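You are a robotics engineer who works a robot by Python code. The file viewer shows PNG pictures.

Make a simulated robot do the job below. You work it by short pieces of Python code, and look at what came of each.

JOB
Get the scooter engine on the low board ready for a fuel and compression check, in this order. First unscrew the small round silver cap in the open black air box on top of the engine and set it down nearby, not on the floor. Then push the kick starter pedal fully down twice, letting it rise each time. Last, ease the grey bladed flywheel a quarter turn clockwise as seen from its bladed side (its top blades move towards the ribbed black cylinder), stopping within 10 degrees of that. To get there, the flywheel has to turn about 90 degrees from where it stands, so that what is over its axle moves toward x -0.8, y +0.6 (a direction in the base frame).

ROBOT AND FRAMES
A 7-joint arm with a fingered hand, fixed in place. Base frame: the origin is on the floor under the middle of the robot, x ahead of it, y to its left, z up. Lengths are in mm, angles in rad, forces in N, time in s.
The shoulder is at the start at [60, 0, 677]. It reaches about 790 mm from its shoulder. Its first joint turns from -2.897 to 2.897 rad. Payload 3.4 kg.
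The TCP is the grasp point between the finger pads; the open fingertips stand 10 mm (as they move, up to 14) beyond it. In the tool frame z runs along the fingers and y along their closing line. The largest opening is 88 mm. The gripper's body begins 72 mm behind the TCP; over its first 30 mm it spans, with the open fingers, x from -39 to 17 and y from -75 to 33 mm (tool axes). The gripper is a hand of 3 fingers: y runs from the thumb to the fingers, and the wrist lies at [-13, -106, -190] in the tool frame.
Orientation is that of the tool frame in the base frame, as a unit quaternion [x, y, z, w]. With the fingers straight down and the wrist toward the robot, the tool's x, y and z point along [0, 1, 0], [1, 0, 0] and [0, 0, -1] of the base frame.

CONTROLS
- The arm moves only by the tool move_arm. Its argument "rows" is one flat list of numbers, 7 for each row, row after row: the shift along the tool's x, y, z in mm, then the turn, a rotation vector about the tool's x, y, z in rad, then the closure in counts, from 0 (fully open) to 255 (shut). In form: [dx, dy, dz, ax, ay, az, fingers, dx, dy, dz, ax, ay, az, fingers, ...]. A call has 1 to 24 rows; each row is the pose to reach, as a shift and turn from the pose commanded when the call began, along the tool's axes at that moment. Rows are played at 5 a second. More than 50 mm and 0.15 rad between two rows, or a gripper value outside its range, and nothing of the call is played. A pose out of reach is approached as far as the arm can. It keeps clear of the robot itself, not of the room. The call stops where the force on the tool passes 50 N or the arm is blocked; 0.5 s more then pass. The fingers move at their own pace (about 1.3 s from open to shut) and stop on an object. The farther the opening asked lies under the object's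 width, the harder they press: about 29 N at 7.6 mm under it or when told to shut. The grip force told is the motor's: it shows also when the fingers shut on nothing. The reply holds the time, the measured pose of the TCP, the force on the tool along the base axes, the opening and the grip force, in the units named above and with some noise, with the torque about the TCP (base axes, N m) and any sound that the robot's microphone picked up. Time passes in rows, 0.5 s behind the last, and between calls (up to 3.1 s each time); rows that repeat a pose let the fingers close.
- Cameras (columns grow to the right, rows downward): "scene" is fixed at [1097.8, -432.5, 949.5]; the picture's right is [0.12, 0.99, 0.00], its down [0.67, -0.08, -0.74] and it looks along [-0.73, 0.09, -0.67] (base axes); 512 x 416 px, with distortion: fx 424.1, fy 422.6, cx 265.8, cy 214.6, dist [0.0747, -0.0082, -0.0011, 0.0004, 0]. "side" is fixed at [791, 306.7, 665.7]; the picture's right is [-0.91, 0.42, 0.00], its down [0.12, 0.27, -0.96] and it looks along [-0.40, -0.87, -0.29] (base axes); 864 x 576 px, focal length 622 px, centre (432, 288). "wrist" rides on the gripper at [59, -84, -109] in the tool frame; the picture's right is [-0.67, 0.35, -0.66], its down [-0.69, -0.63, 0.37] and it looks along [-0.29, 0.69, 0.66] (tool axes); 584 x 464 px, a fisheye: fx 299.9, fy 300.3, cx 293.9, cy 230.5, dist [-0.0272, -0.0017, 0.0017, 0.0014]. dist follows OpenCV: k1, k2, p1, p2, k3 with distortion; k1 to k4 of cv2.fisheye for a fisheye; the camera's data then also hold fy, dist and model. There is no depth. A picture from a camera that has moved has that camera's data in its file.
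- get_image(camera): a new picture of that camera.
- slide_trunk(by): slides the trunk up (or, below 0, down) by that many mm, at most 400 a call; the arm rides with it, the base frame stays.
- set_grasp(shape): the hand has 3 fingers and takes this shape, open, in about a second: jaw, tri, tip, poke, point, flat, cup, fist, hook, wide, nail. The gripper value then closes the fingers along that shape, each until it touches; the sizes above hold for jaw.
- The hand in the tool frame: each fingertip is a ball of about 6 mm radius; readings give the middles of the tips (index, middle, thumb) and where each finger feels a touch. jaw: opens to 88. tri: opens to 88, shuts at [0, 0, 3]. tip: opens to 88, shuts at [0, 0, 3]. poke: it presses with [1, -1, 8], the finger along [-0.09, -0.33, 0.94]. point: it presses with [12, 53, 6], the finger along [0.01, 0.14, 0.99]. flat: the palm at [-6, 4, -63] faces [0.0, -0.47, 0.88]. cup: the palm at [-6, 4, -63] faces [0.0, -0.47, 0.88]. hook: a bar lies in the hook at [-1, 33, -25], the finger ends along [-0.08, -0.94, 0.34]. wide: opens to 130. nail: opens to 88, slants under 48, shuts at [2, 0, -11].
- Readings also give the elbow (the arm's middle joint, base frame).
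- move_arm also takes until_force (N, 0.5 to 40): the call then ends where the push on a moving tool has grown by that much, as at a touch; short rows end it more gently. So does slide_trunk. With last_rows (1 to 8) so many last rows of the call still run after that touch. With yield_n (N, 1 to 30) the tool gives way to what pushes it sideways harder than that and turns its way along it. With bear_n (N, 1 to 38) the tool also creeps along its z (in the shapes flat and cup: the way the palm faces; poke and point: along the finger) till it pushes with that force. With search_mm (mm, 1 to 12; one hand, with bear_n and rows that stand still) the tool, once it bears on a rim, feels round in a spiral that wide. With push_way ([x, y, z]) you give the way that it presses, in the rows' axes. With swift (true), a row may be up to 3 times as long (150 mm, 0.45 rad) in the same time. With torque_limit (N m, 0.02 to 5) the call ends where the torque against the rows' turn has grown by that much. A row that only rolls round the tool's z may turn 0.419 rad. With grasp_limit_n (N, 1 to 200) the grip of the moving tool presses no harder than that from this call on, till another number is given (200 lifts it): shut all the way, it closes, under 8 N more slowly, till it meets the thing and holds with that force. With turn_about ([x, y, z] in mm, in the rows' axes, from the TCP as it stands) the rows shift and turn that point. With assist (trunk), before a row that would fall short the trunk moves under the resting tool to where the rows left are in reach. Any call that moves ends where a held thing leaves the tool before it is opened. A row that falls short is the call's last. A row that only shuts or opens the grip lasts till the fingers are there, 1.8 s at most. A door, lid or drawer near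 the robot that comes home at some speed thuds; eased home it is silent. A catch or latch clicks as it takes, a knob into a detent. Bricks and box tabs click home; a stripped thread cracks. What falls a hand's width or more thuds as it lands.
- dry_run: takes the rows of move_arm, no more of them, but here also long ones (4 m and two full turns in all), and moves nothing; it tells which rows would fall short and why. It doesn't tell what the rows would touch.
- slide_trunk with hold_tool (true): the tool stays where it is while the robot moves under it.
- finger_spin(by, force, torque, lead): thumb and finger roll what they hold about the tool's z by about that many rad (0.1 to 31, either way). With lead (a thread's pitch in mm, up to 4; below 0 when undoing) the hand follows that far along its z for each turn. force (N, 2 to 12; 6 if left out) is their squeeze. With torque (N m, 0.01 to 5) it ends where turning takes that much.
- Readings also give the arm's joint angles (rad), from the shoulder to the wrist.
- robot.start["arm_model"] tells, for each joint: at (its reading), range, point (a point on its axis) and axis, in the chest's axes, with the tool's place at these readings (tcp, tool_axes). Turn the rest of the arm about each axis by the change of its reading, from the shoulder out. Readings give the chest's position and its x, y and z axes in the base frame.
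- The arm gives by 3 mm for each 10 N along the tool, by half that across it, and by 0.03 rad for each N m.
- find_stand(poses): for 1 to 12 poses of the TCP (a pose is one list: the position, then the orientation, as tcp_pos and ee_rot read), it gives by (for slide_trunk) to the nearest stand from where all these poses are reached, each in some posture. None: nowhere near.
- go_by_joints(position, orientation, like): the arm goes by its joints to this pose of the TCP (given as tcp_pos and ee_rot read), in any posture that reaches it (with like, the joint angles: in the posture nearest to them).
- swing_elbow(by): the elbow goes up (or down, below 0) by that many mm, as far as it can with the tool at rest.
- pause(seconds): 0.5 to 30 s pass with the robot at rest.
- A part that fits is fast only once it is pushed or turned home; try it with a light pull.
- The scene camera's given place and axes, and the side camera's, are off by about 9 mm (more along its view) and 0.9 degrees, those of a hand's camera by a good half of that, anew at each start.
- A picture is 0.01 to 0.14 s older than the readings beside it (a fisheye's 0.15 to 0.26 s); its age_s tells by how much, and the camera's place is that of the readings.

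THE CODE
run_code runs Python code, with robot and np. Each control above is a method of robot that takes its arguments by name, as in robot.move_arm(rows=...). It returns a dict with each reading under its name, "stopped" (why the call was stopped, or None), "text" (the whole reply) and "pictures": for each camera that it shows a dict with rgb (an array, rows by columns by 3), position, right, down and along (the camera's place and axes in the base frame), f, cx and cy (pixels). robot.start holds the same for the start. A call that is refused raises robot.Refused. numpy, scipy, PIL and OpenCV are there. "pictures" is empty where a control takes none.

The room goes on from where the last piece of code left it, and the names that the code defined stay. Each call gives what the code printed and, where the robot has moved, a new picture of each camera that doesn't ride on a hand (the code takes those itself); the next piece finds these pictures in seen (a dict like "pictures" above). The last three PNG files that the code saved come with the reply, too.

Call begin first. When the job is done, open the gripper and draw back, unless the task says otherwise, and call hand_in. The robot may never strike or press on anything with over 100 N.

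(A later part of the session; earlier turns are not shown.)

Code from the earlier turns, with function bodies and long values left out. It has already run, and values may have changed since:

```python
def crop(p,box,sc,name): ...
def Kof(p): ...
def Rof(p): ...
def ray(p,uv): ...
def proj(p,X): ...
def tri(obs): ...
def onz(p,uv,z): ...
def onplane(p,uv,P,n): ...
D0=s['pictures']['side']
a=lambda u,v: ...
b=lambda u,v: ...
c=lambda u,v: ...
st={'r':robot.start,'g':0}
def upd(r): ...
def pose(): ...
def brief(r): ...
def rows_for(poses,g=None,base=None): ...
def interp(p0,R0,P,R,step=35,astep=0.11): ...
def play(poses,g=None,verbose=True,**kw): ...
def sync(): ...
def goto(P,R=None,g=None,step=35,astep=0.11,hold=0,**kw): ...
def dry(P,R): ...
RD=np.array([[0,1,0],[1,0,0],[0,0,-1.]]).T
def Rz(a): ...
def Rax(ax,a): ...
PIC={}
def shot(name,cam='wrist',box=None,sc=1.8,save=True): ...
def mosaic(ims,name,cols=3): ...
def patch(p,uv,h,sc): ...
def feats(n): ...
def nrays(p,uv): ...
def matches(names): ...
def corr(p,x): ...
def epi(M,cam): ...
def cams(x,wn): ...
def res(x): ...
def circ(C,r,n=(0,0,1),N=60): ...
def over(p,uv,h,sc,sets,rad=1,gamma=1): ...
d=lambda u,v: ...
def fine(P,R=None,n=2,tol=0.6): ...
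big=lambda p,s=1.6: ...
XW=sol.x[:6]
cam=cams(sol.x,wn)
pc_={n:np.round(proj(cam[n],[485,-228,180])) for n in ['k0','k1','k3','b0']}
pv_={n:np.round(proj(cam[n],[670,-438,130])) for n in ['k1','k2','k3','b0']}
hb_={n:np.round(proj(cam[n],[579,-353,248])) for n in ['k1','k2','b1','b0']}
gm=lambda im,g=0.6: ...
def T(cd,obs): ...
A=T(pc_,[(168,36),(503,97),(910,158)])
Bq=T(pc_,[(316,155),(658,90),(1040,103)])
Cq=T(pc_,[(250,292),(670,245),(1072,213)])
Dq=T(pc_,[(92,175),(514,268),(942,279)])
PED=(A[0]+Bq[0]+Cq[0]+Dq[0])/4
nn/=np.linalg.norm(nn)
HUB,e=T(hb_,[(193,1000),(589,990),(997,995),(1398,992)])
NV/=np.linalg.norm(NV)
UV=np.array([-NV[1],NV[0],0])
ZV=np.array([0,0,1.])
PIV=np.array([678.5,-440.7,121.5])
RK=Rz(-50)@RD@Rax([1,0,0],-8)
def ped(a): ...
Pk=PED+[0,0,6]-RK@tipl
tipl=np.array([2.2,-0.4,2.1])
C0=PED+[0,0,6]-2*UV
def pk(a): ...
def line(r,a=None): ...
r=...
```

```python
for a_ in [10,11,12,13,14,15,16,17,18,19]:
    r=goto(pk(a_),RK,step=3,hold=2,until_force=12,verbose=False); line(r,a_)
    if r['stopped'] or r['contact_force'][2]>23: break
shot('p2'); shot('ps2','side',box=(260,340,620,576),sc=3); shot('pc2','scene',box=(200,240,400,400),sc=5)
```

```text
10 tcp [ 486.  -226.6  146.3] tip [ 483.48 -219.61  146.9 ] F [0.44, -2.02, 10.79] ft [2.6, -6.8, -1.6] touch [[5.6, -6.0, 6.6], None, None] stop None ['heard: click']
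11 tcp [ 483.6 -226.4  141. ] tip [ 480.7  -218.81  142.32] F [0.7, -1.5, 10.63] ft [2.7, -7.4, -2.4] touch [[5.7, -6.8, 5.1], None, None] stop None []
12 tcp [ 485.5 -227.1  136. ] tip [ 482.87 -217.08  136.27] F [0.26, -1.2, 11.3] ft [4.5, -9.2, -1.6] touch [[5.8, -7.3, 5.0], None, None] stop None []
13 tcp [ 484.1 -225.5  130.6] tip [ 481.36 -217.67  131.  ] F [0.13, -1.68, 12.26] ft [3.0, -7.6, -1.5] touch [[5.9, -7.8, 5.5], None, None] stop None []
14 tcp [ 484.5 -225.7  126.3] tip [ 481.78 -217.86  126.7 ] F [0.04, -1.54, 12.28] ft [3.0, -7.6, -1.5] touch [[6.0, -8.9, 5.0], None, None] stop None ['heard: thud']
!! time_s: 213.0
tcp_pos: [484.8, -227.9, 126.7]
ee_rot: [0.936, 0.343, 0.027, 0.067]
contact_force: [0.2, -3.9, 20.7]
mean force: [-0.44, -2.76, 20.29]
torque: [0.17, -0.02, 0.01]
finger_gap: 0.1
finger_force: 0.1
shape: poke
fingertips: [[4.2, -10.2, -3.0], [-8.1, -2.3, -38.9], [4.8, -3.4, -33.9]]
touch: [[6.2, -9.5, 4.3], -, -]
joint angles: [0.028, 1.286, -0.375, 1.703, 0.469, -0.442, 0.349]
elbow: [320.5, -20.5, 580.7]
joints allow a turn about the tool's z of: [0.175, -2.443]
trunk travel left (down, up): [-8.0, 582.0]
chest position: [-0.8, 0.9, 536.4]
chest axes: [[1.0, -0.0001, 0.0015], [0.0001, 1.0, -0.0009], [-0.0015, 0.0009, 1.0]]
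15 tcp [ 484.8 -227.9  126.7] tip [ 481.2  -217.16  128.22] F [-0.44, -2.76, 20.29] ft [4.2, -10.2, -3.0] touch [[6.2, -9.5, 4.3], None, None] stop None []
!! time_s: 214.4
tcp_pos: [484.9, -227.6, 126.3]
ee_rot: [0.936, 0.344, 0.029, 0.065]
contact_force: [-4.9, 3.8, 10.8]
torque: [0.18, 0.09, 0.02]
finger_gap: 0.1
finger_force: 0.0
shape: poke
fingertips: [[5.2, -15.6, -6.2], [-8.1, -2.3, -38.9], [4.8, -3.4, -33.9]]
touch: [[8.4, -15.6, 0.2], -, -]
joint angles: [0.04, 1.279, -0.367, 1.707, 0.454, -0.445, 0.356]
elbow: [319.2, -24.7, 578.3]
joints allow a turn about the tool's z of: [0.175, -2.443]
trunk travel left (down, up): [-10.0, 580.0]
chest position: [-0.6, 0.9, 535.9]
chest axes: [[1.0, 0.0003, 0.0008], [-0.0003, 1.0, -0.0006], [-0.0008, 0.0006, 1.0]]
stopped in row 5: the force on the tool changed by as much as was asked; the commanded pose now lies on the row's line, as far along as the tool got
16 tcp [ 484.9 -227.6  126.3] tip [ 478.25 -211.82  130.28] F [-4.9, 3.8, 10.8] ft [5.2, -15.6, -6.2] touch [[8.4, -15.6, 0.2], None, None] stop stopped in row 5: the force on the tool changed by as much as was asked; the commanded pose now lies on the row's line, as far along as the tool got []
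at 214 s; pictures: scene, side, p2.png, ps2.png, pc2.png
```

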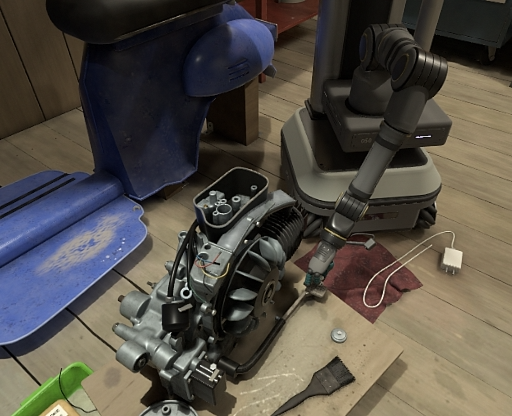

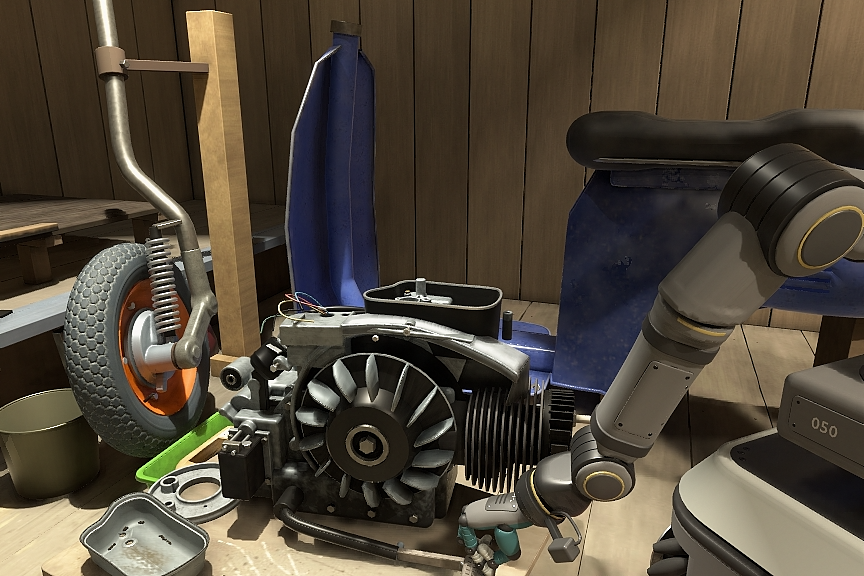

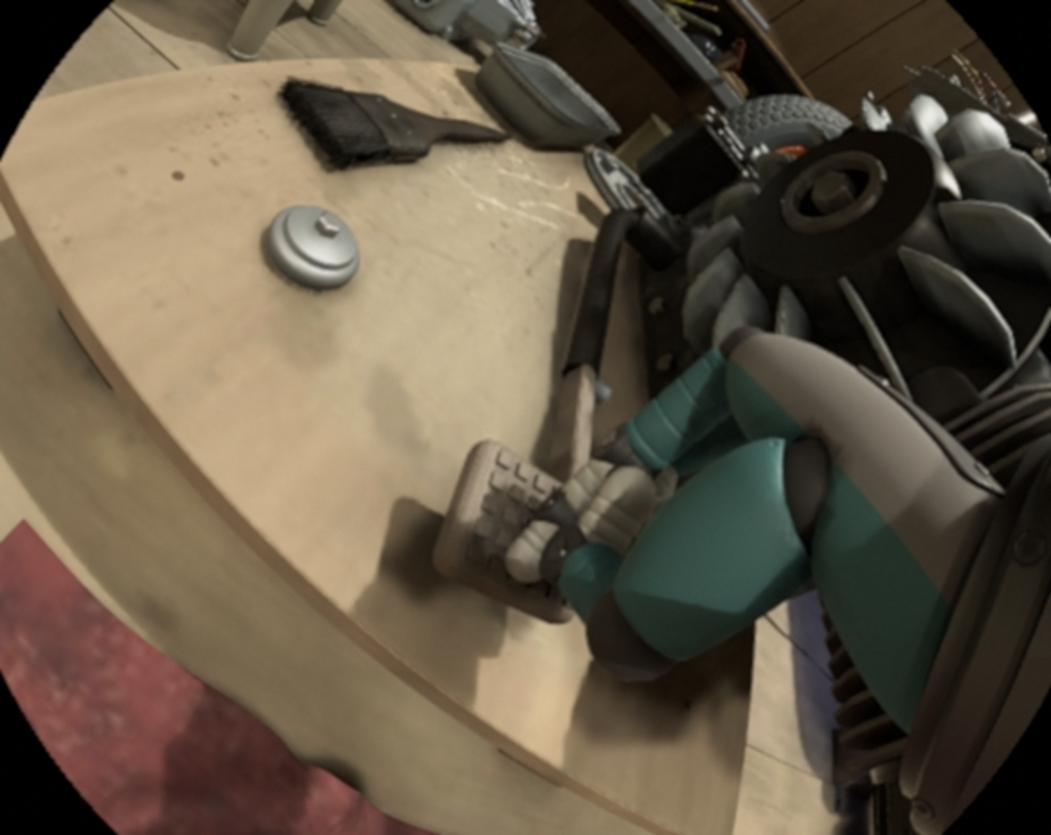

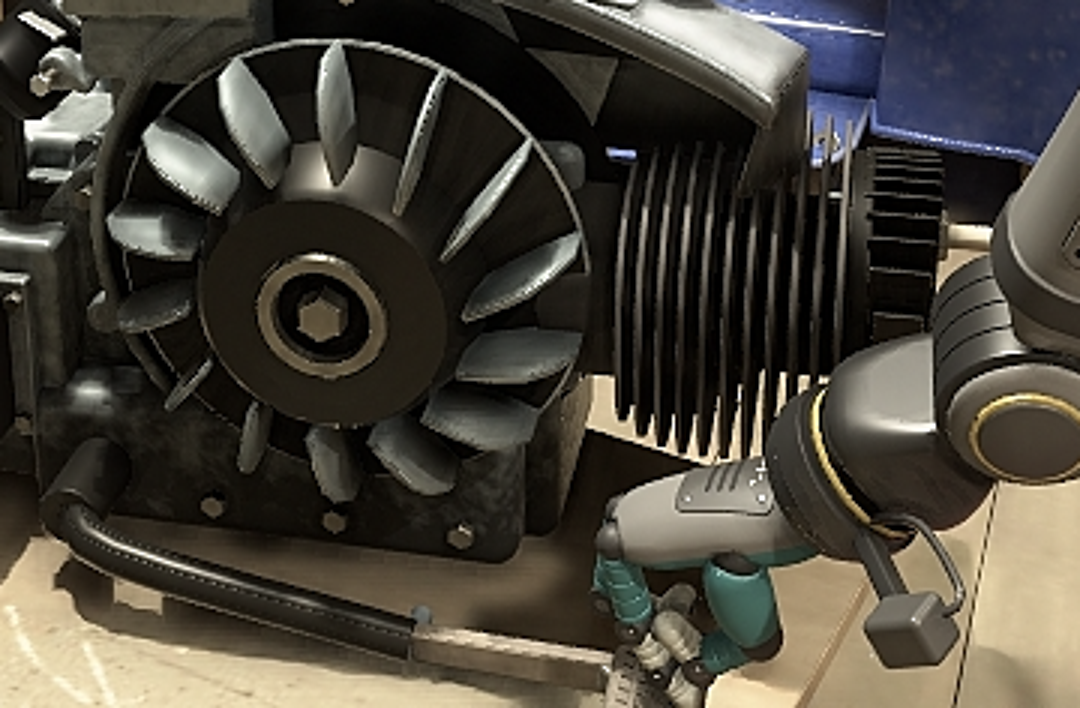

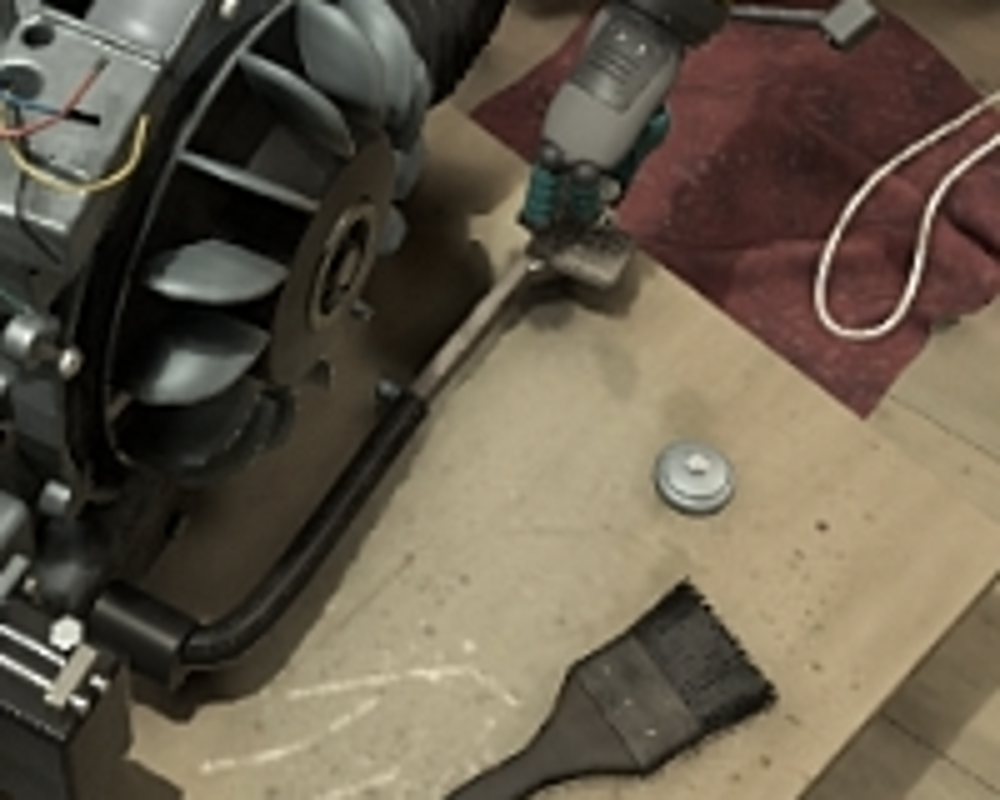

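```python
sync()
for a_ in [13,11,8,5,2,0]:
    r=goto(pk(a_)-6*UV,RK,step=4,hold=1,verbose=False); line(r,a_)
r=goto(pk(0)+[0,0,25],RK,step=6,hold=2,verbose=False); line(r)
r=upd(robot.pause(seconds=1)); line(r)
shot('p3'); q=shot('ps3','side',save=False)
mosaic([patch(D0,(440,500),76,5),patch(q,(440,500),76,5)],'m.png',2)
```

```text
13 tcp [ 488.3 -227.4  126.9] tip [ 482.77 -215.57  129.68] F [-3.9, 4.2, 10.3] ft [3.4, -12.1, -4.5] touch [[7.0, -12.1, 2.7], None, None] stop None []
11 tcp [ 489.8 -229.8  137.2] tip [ 487.88 -220.67  138.97] F [-2.7, 3.6, 11.0] ft [4.4, -7.9, -2.9] touch [[6.2, -8.8, 4.4], None, None] stop None []
8 tcp [ 490.5 -231.1  152.5] tip [ 486.99 -221.47  154.85] F [-0.2, 2.8, 9.0] ft [3.5, -9.2, -3.7] touch [[6.3, -8.5, 4.0], None, None] stop None []
5 tcp [ 492.2 -231.7  166.1] tip [ 488.79 -221.58  167.8 ] F [-2.4, 1.1, 8.9] ft [3.9, -9.6, -3.1] touch [[6.0, -9.7, 4.1], None, None] stop None []
2 tcp [ 494.1 -233.4  179.2] tip [ 491.11 -223.15  181.13] F [-1.6, 1.4, 8.2] ft [4.3, -9.4, -3.3] touch [[5.7, -8.1, 3.8], None, None] stop None []
0 tcp [ 496.2 -234.3  187.3] tip [ 494.75 -227.58  187.45] F [-0.8, 1.0, 3.7] ft [3.2, -6.0, -1.0] touch [[6.0, -4.9, 6.7], None, None] stop None []
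None tcp [ 489.7 -230.6  210.7] tip [ 490.51 -229.24  208.  ] F [-0.34, 0.52, 0.25] ft [1.5, -0.9, 2.6] touch None stop None []
None tcp [ 489.7 -230.5  210.7] tip [ 490.51 -229.14  208.  ] F [0.01, -0.08, -0.19] ft [1.5, -0.9, 2.6] touch None stop None []
at 225 s; pictures: scene, side, p3.png, m.png
```

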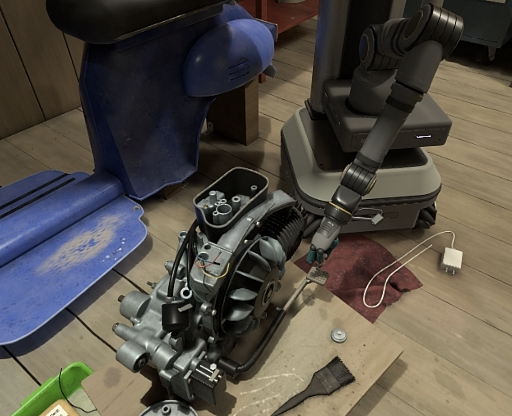

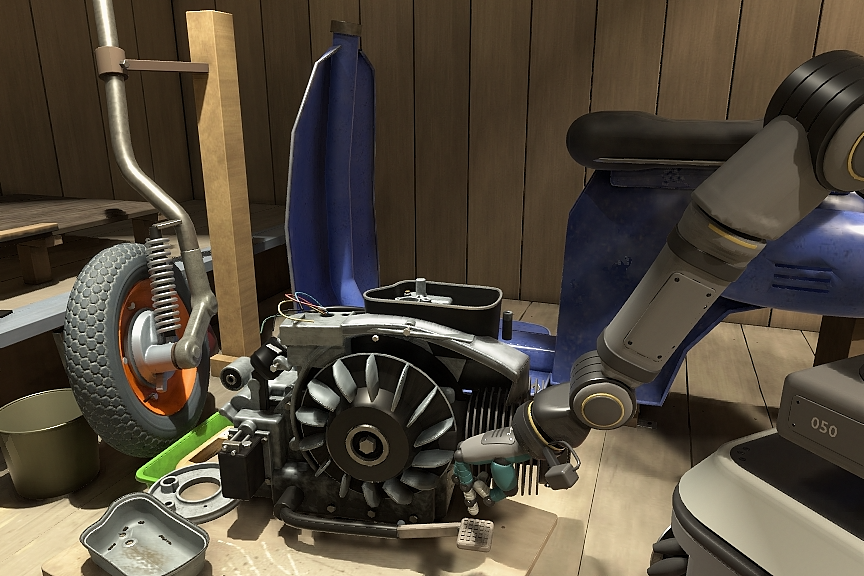

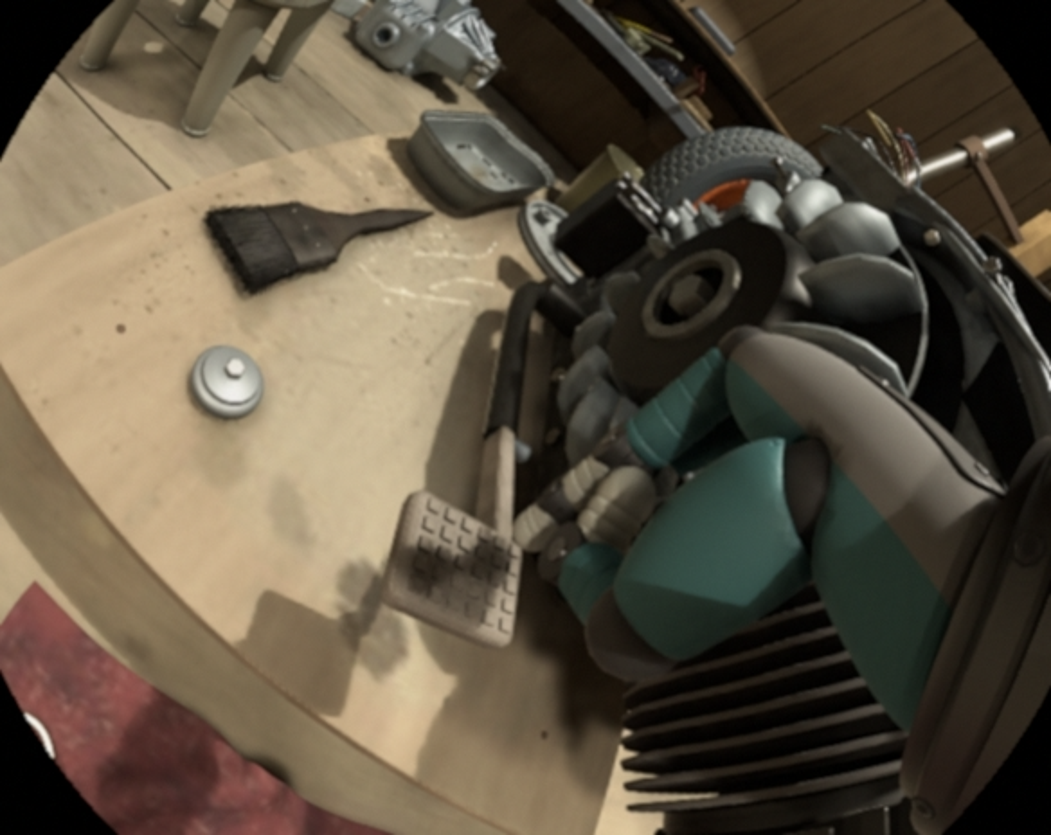

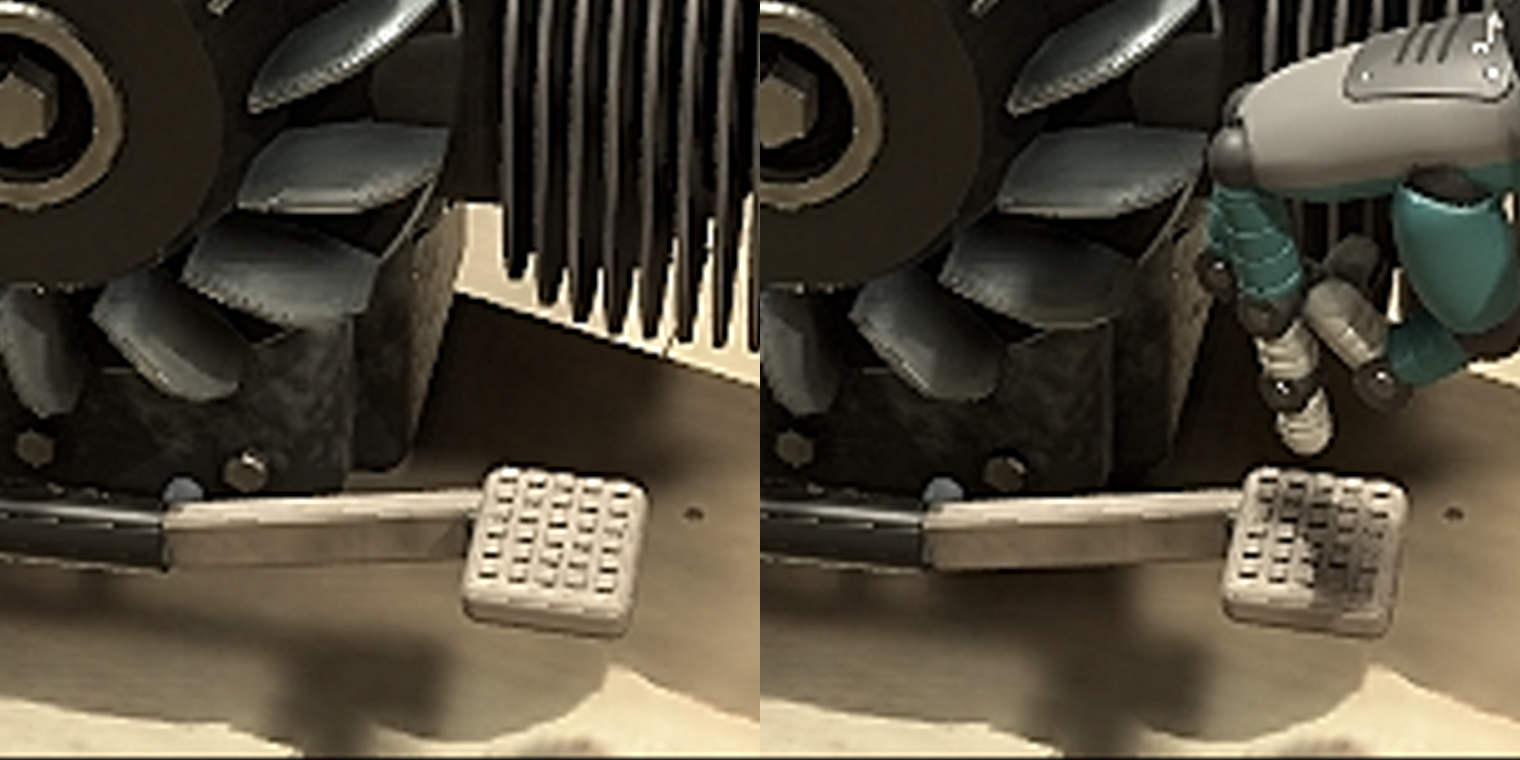

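```python
RK=Rz(-50)@RD@Rax([1,0,0],-20)
tipl=np.array([1.5,-0.9,2.6]); C0=PED+[0,0,6]-4*UV
dry(pk(0)+[0,0,25],RK); r=dry(pk(16),RK)
if 'every row is in reach' in r['text']:
    r=goto(pk(0)+[0,0,20],RK,astep=0.06,hold=1,verbose=False); line(r)
    sync()
    r=goto(pk(0)+[0,0,3],RK,step=6,hold=1,verbose=False); line(r)
    for a_ in [2,5,8,10,12,13,14,15,16]:
        r=goto(pk(a_),RK,step=4,hold=2,until_force=16,verbose=False); line(r,a_)
        if r['stopped'] or r['contact_force'][2]>22: break
    shot('p4'); shot('ps4','side',box=(260,340,620,576),sc=3)
```

```text
every row is in reach
fingertips at the last pose, as now bent (base frame): [[495.0, -230.0, 211.0], [477.0, -224.0, 248.0], [488.0, -217.0, 244.0]]
every row is in reach
fingertips at the last pose, as now bent (base frame): [[488.0, -226.0, 108.0], [470.0, -220.0, 145.0], [481.0, -213.0, 141.0]]
None tcp [ 493.4 -231.2  207.4] tip [ 494.56 -230.28  204.64] F [0.2, 0.0, -0.2] ft [1.5, -0.9, 2.6] touch None stop None []
None tcp [ 491.7 -231.1  195. ] tip [ 492.88 -230.16  192.25] F [-0.1, 0.3, 0.6] ft [1.5, -0.9, 2.6] touch None stop None []
2 tcp [ 489.9 -229.4  183.6] tip [ 492.05 -229.28  180.68] F [-2.22, -0.05, 9.25] ft [1.7, 0.2, 3.2] touch [[4.6, 3.5, 8.2], None, None] stop None []
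5 tcp [ 489.7 -227.7  171. ] tip [ 491.72 -226.96  168.73] F [-2.71, 0.31, 9.99] ft [2.0, -0.1, 2.4] touch [[3.9, 3.1, 8.6], None, None] stop None []
8 tcp [ 487.3 -227.3  157.7] tip [ 489.56 -227.16  155.23] F [-3.64, 0.71, 11.32] ft [1.8, 0.4, 2.8] touch [[4.5, 2.9, 9.3], None, None] stop None []
10 tcp [ 485.8 -226.7  147.3] tip [ 488.07 -226.56  144.83] F [-2.09, 2.62, 12.02] ft [1.8, 0.4, 2.8] touch [[4.1, 3.8, 8.8], None, None] stop None ['heard: click']
12 tcp [ 486.3 -226.1  136.8] tip [ 489.93 -226.18  134.95] F [-2.49, 2.59, 13.1] ft [2.7, 1.6, 2.6] touch [[3.4, 4.2, 9.1], None, None] stop None []
13 tcp [ 485.9 -226.6  132. ] tip [ 489.53 -226.68  130.15] F [-2.76, 2.78, 12.86] ft [2.7, 1.6, 2.6] touch [[3.7, 4.3, 9.5], None, None] stop None ['heard: thud']
!! time_s: 237.1
tcp_pos: [486.0, -227.4, 130.5]
ee_rot: [0.924, 0.337, 0.067, 0.168]
contact_force: [-4.6, 2.6, 19.7]
mean force: [-3.8, 2.79, 18.27]
torque: [-0.01, -0.12, 0.0]
finger_gap: 0.1
finger_force: 0.1
shape: poke
fingertips: [[1.2, -0.1, 3.8], [-8.1, -2.3, -38.9], [4.8, -3.4, -33.9]]
touch: [[4.2, 3.7, 9.5], -, -]
joint angles: [-0.089, 1.377, -0.405, 1.742, 0.646, -0.702, 0.358]
elbow: [325.6, 6.7, 555.3]
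joints allow a turn about the tool's z of: [5.411, -6.283]
trunk travel left (down, up): [-10.0, 580.0]
chest position: [-0.2, 0.9, 536.6]
chest axes: [[1.0, 0.0, 0.0016], [0.0, 1.0, -0.0011], [-0.0016, 0.0011, 1.0]]
14 tcp [ 486.  -227.4  130.5] tip [ 487.76 -227.56  126.93] F [-3.8, 2.79, 18.27] ft [1.2, -0.1, 3.8] touch [[4.2, 3.7, 9.5], None, None] stop None []
!! time_s: 238.6
tcp_pos: [486.5, -227.3, 133.7]
ee_rot: [0.924, 0.336, 0.069, 0.17]
contact_force: [-4.2, 2.7, 12.2]
torque: [0.01, -0.03, 0.01]
finger_gap: 0.1
finger_force: 0.0
shape: poke
fingertips: [[1.2, -0.1, 3.8], [-8.1, -2.3, -38.9], [4.8, -3.4, -33.9]]
touch: [[3.4, 3.5, 9.0], -, -]
joint angles: [-0.091, 1.368, -0.403, 1.752, 0.648, -0.71, 0.36]
elbow: [322.6, 9.8, 556.2]
joints allow a turn about the tool's z of: [5.411, -6.283]
trunk travel left (down, up): [-10.0, 580.0]
chest position: [0.2, 0.8, 536.1]
chest axes: [[1.0, 0.0001, 0.0009], [-0.0001, 1.0, -0.0008], [-0.0009, 0.0008, 1.0]]
stopped in row 5: the force on the tool changed by as much as was asked; the commanded pose now lies on the row's line, as far along as the tool got
15 tcp [ 486.5 -227.3  133.7] tip [ 488.28 -227.47  130.14] F [-4.2, 2.7, 12.2] ft [1.2, -0.1, 3.8] touch [[3.4, 3.5, 9.0], None, None] stop stopped in row 5: the force on the tool changed by as much as was asked; the commanded pose now lies on the row's line, as far along as the tool got []
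at 239 s; pictures: scene, side, p4.png, ps4.png
```

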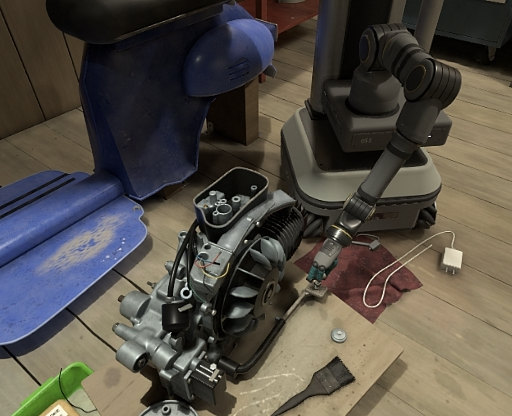

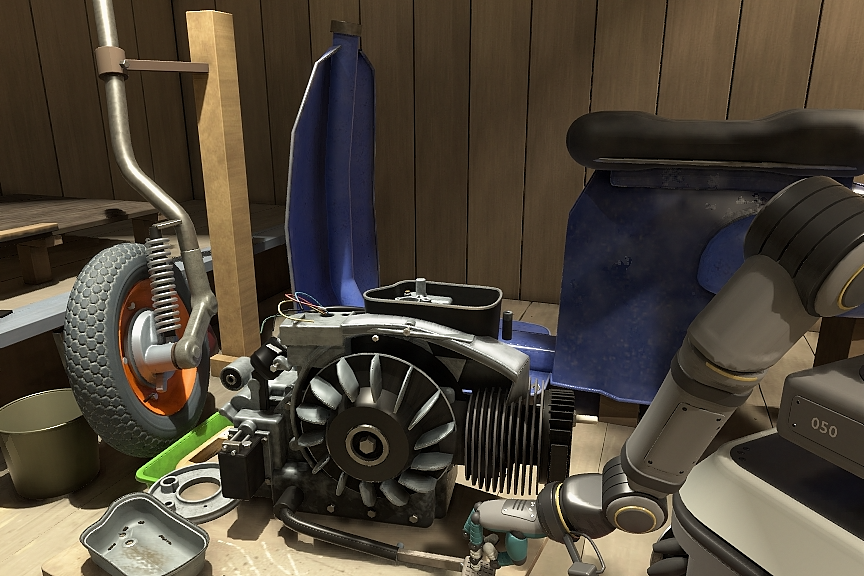

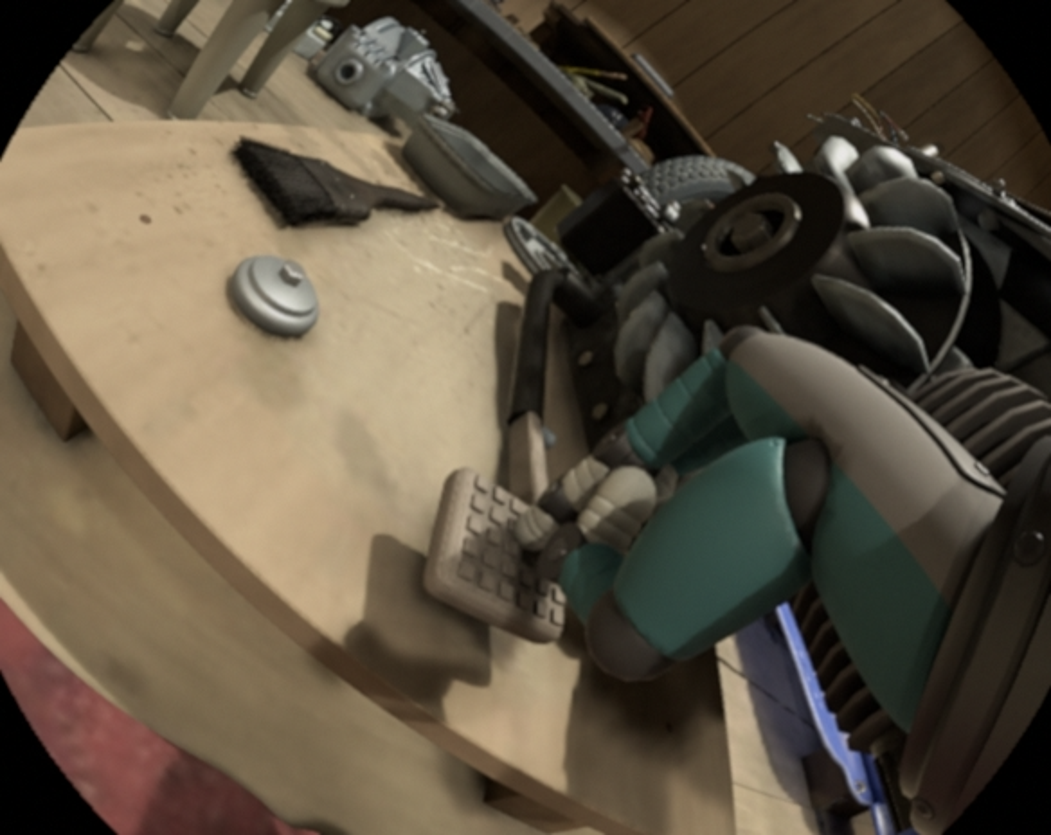

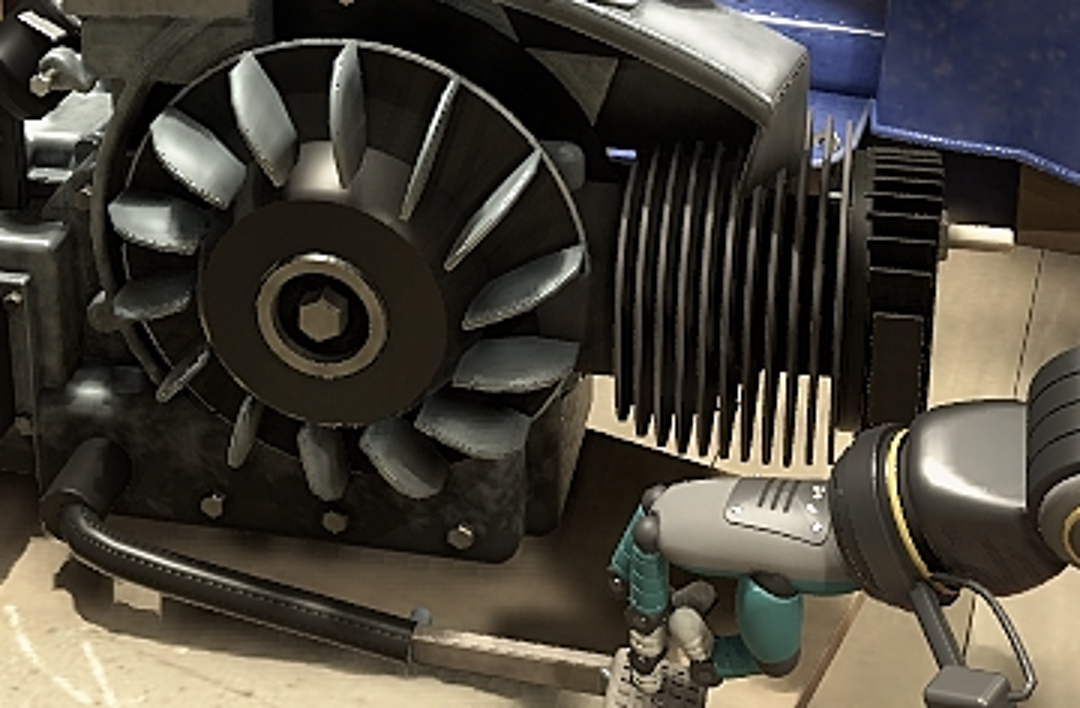

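```python
sync()
for a_,t_,y_ in [(12,-17,-47),(10,-12,-44),(7,-8,-42),(4,-6,-40),(1,-6,-40),(0,-6,-40)]:
    RK=Rz(y_)@RD@Rax([1,0,0],t_)
    r=goto(pk(a_)+(12-a_)/12*4*NV,RK,step=4,astep=0.04,hold=1,verbose=False); line(r,a_)
    shot('pr%d'%a_,'side',save=False)
r=goto(pk(0)+[0,0,12]+4*NV,RK,step=5,verbose=False); line(r)
r=goto(pk(0)+[0,0,40]+50*NV,RK,step=12,hold=2,verbose=False); line(r)
r=upd(robot.pause(seconds=1)); line(r)
shot('p5'); q=shot('ps5','side',save=False)
mosaic([patch(D0,(400,455),115,3.8),patch(q,(400,455),115,3.8)],'m.png',2)
```

```text
12 tcp [ 486.1 -226.1  133.4] tip [ 488.58 -226.58  130.77] F [-5.5, 3.2, 10.4] ft [1.5, 1.2, 3.1] touch [[3.9, 5.1, 9.7], None, None] stop None []
10 tcp [ 486.6 -227.7  143.2] tip [ 489.24 -228.33  139.9 ] F [-3.2, -1.2, 11.0] ft [1.4, 1.6, 3.7] touch [[4.1, 4.1, 8.9], None, None] stop None []
7 tcp [ 490.7 -226.4  156.3] tip [ 492.29 -225.68  154.18] F [-0.6, -1.9, 9.2] ft [1.6, 0.4, 2.2] touch [[4.7, 1.1, 8.0], None, None] stop None []
4 tcp [ 493.  -228.7  171.1] tip [ 490.32 -221.73  170.25] F [-0.4, -2.1, 8.1] ft [3.6, -6.6, 0.2] touch [[6.0, -4.8, 5.9], None, None] stop None []
1 tcp [ 496.  -229.1  183.5] tip [ 492.59 -222.47  183.81] F [-0.4, -1.3, 7.6] ft [2.9, -6.8, -1.0] touch [[6.1, -7.1, 5.9], None, None] stop None []
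0 tcp [ 496.2 -228.3  188.2] tip [ 493.56 -221.62  188.17] F [-1.4, 0.5, 4.1] ft [3.4, -6.3, -0.6] touch [[5.6, -4.9, 5.7], None, None] stop None []
None tcp [ 497.6 -229.1  198.9] tip [ 498.19 -228.03  197.16] F [0.0, 0.2, -0.5] ft [1.2, -0.4, 1.7] touch None stop None []
!! time_s: 249.4
tcp_pos: [523.5, -192.0, 225.5]
ee_rot: [0.906, 0.421, 0.018, 0.044]
contact_force: [0.2, -0.9, 0.6]
mean force: [0.08, 0.11, -0.22]
torque: [0.04, 0.0, -0.02]
finger_gap: 0.1
finger_force: 0.1
shape: poke
fingertips: [[1.8, 0.4, 3.4], [-8.1, -2.3, -38.9], [4.8, -3.4, -33.9]]
joint angles: [-0.061, 0.951, -0.433, 1.838, 0.234, -0.241, 0.368]
elbow: [291.0, 0.1, 660.2]
joints allow a turn about the tool's z of: [2.094, -0.698]
trunk travel left (down, up): [-10.0, 580.0]
chest position: [-0.2, 1.2, 536.4]
chest axes: [[1.0, 0.0, 0.0], [0.0, 1.0, -0.0004], [0.0, 0.0004, 1.0]]
None tcp [ 523.5 -192.   225.5] tip [ 525.2  -191.1   222.15] F [0.08, 0.11, -0.22] ft [1.8, 0.4, 3.4] touch None stop None []
None tcp [ 523.6 -191.8  225.5] tip [ 525.3  -190.91  222.14] F [-0.35, 0.25, -0.19] ft [1.8, 0.4, 3.4] touch None stop None []
at 250 s; pictures: scene, side, p5.png, m.png
```

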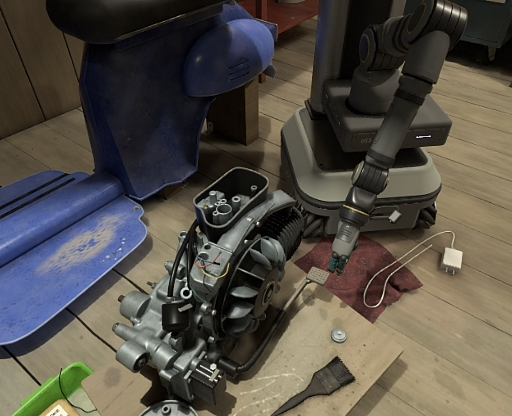

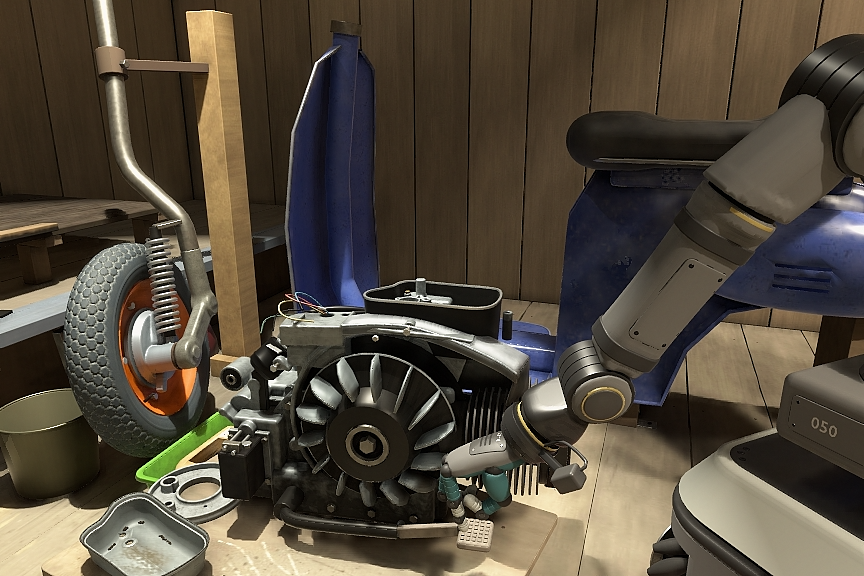

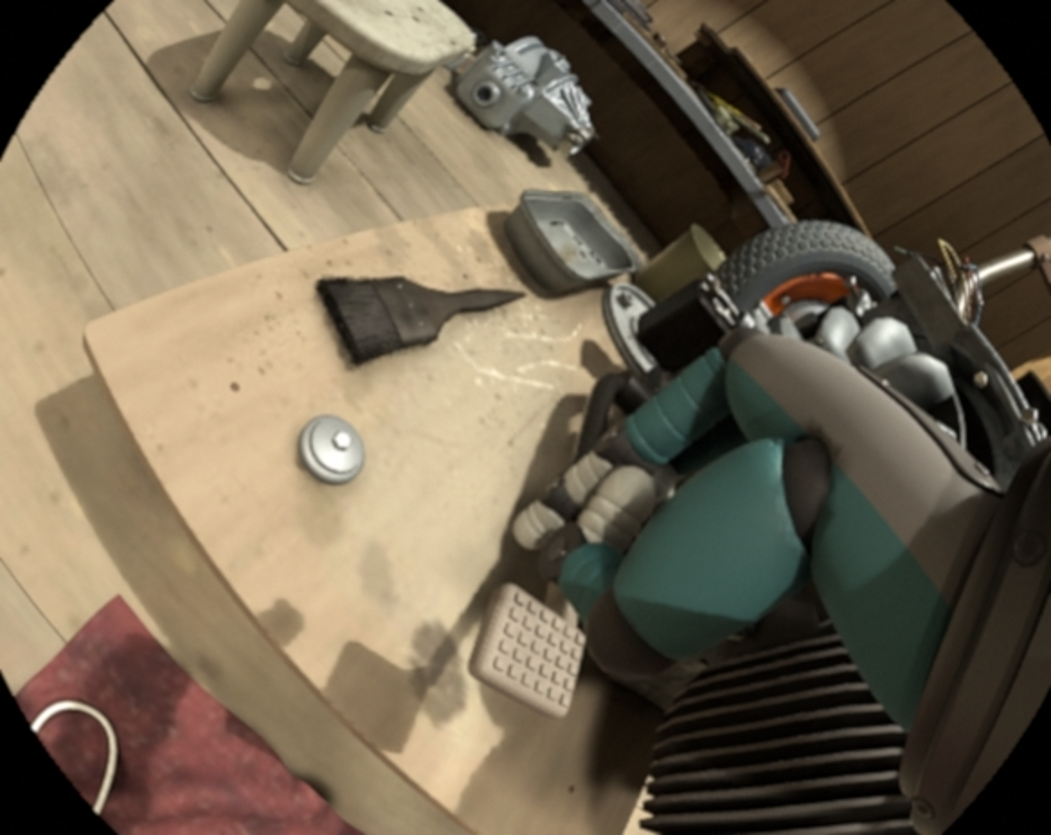

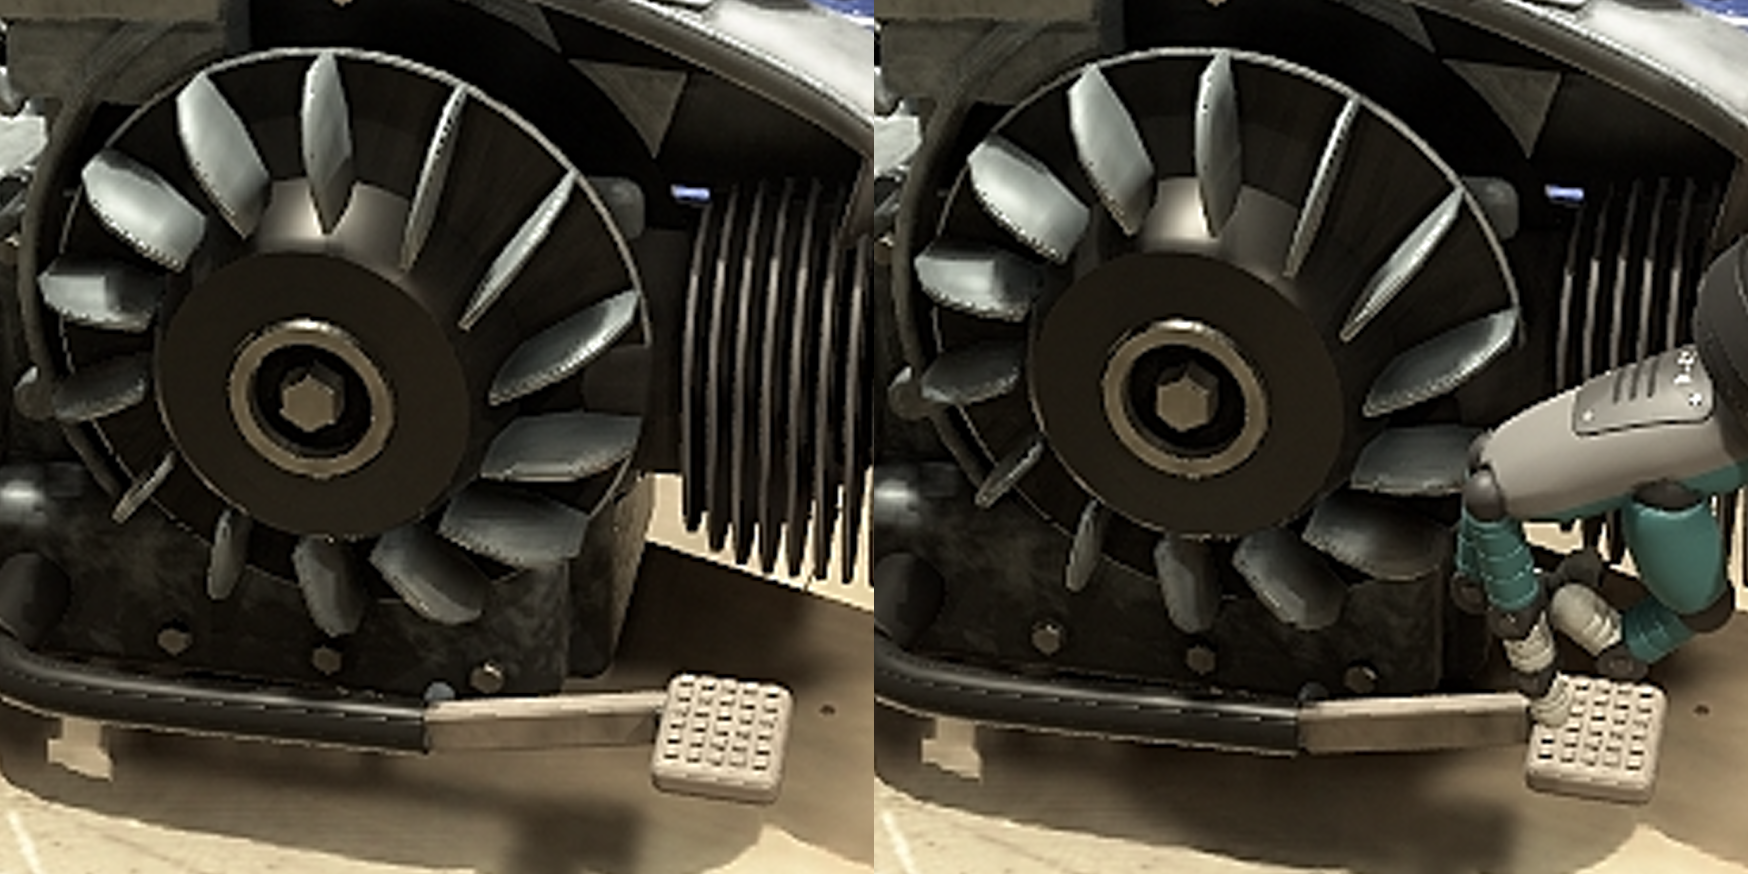

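```python
for n in ['p0','p1','p2','p3','p4','p5']: cam[n]=corr(PIC[n],XW)
def FW(r,ang,n):  # ang: clockwise from top, seen from bladed side
    a=np.radians(ang); return HUB+r*(np.cos(a)*ZV+np.sin(a)*UV)+n*NV
def toFW(X):
    D=np.array(X)-HUB; return np.array([np.hypot(D@UV,D[2]),np.degrees(np.arctan2(D@UV,D[2])),D@NV])
fs=[circ(HUB-10*NV,52,NV),circ(HUB-60*NV,108,NV,120),circ(HUB-6*NV,26,NV)]
fc={n:np.round(proj(cam[n],HUB-25*NV)) for n in ['k1','k2','b0','p1']}; print(fc)
mosaic([over(cam[n],fc[n],140,3,fs,gamma=0.6) for n in fc],'m.png',2)
```

```text
{'k1': array([386., 201.]), 'k2': array([387., 189.]), 'b0': array([270., 373.]), 'p1': array([444., 143.])}
at 250 s; pictures: m.png
```

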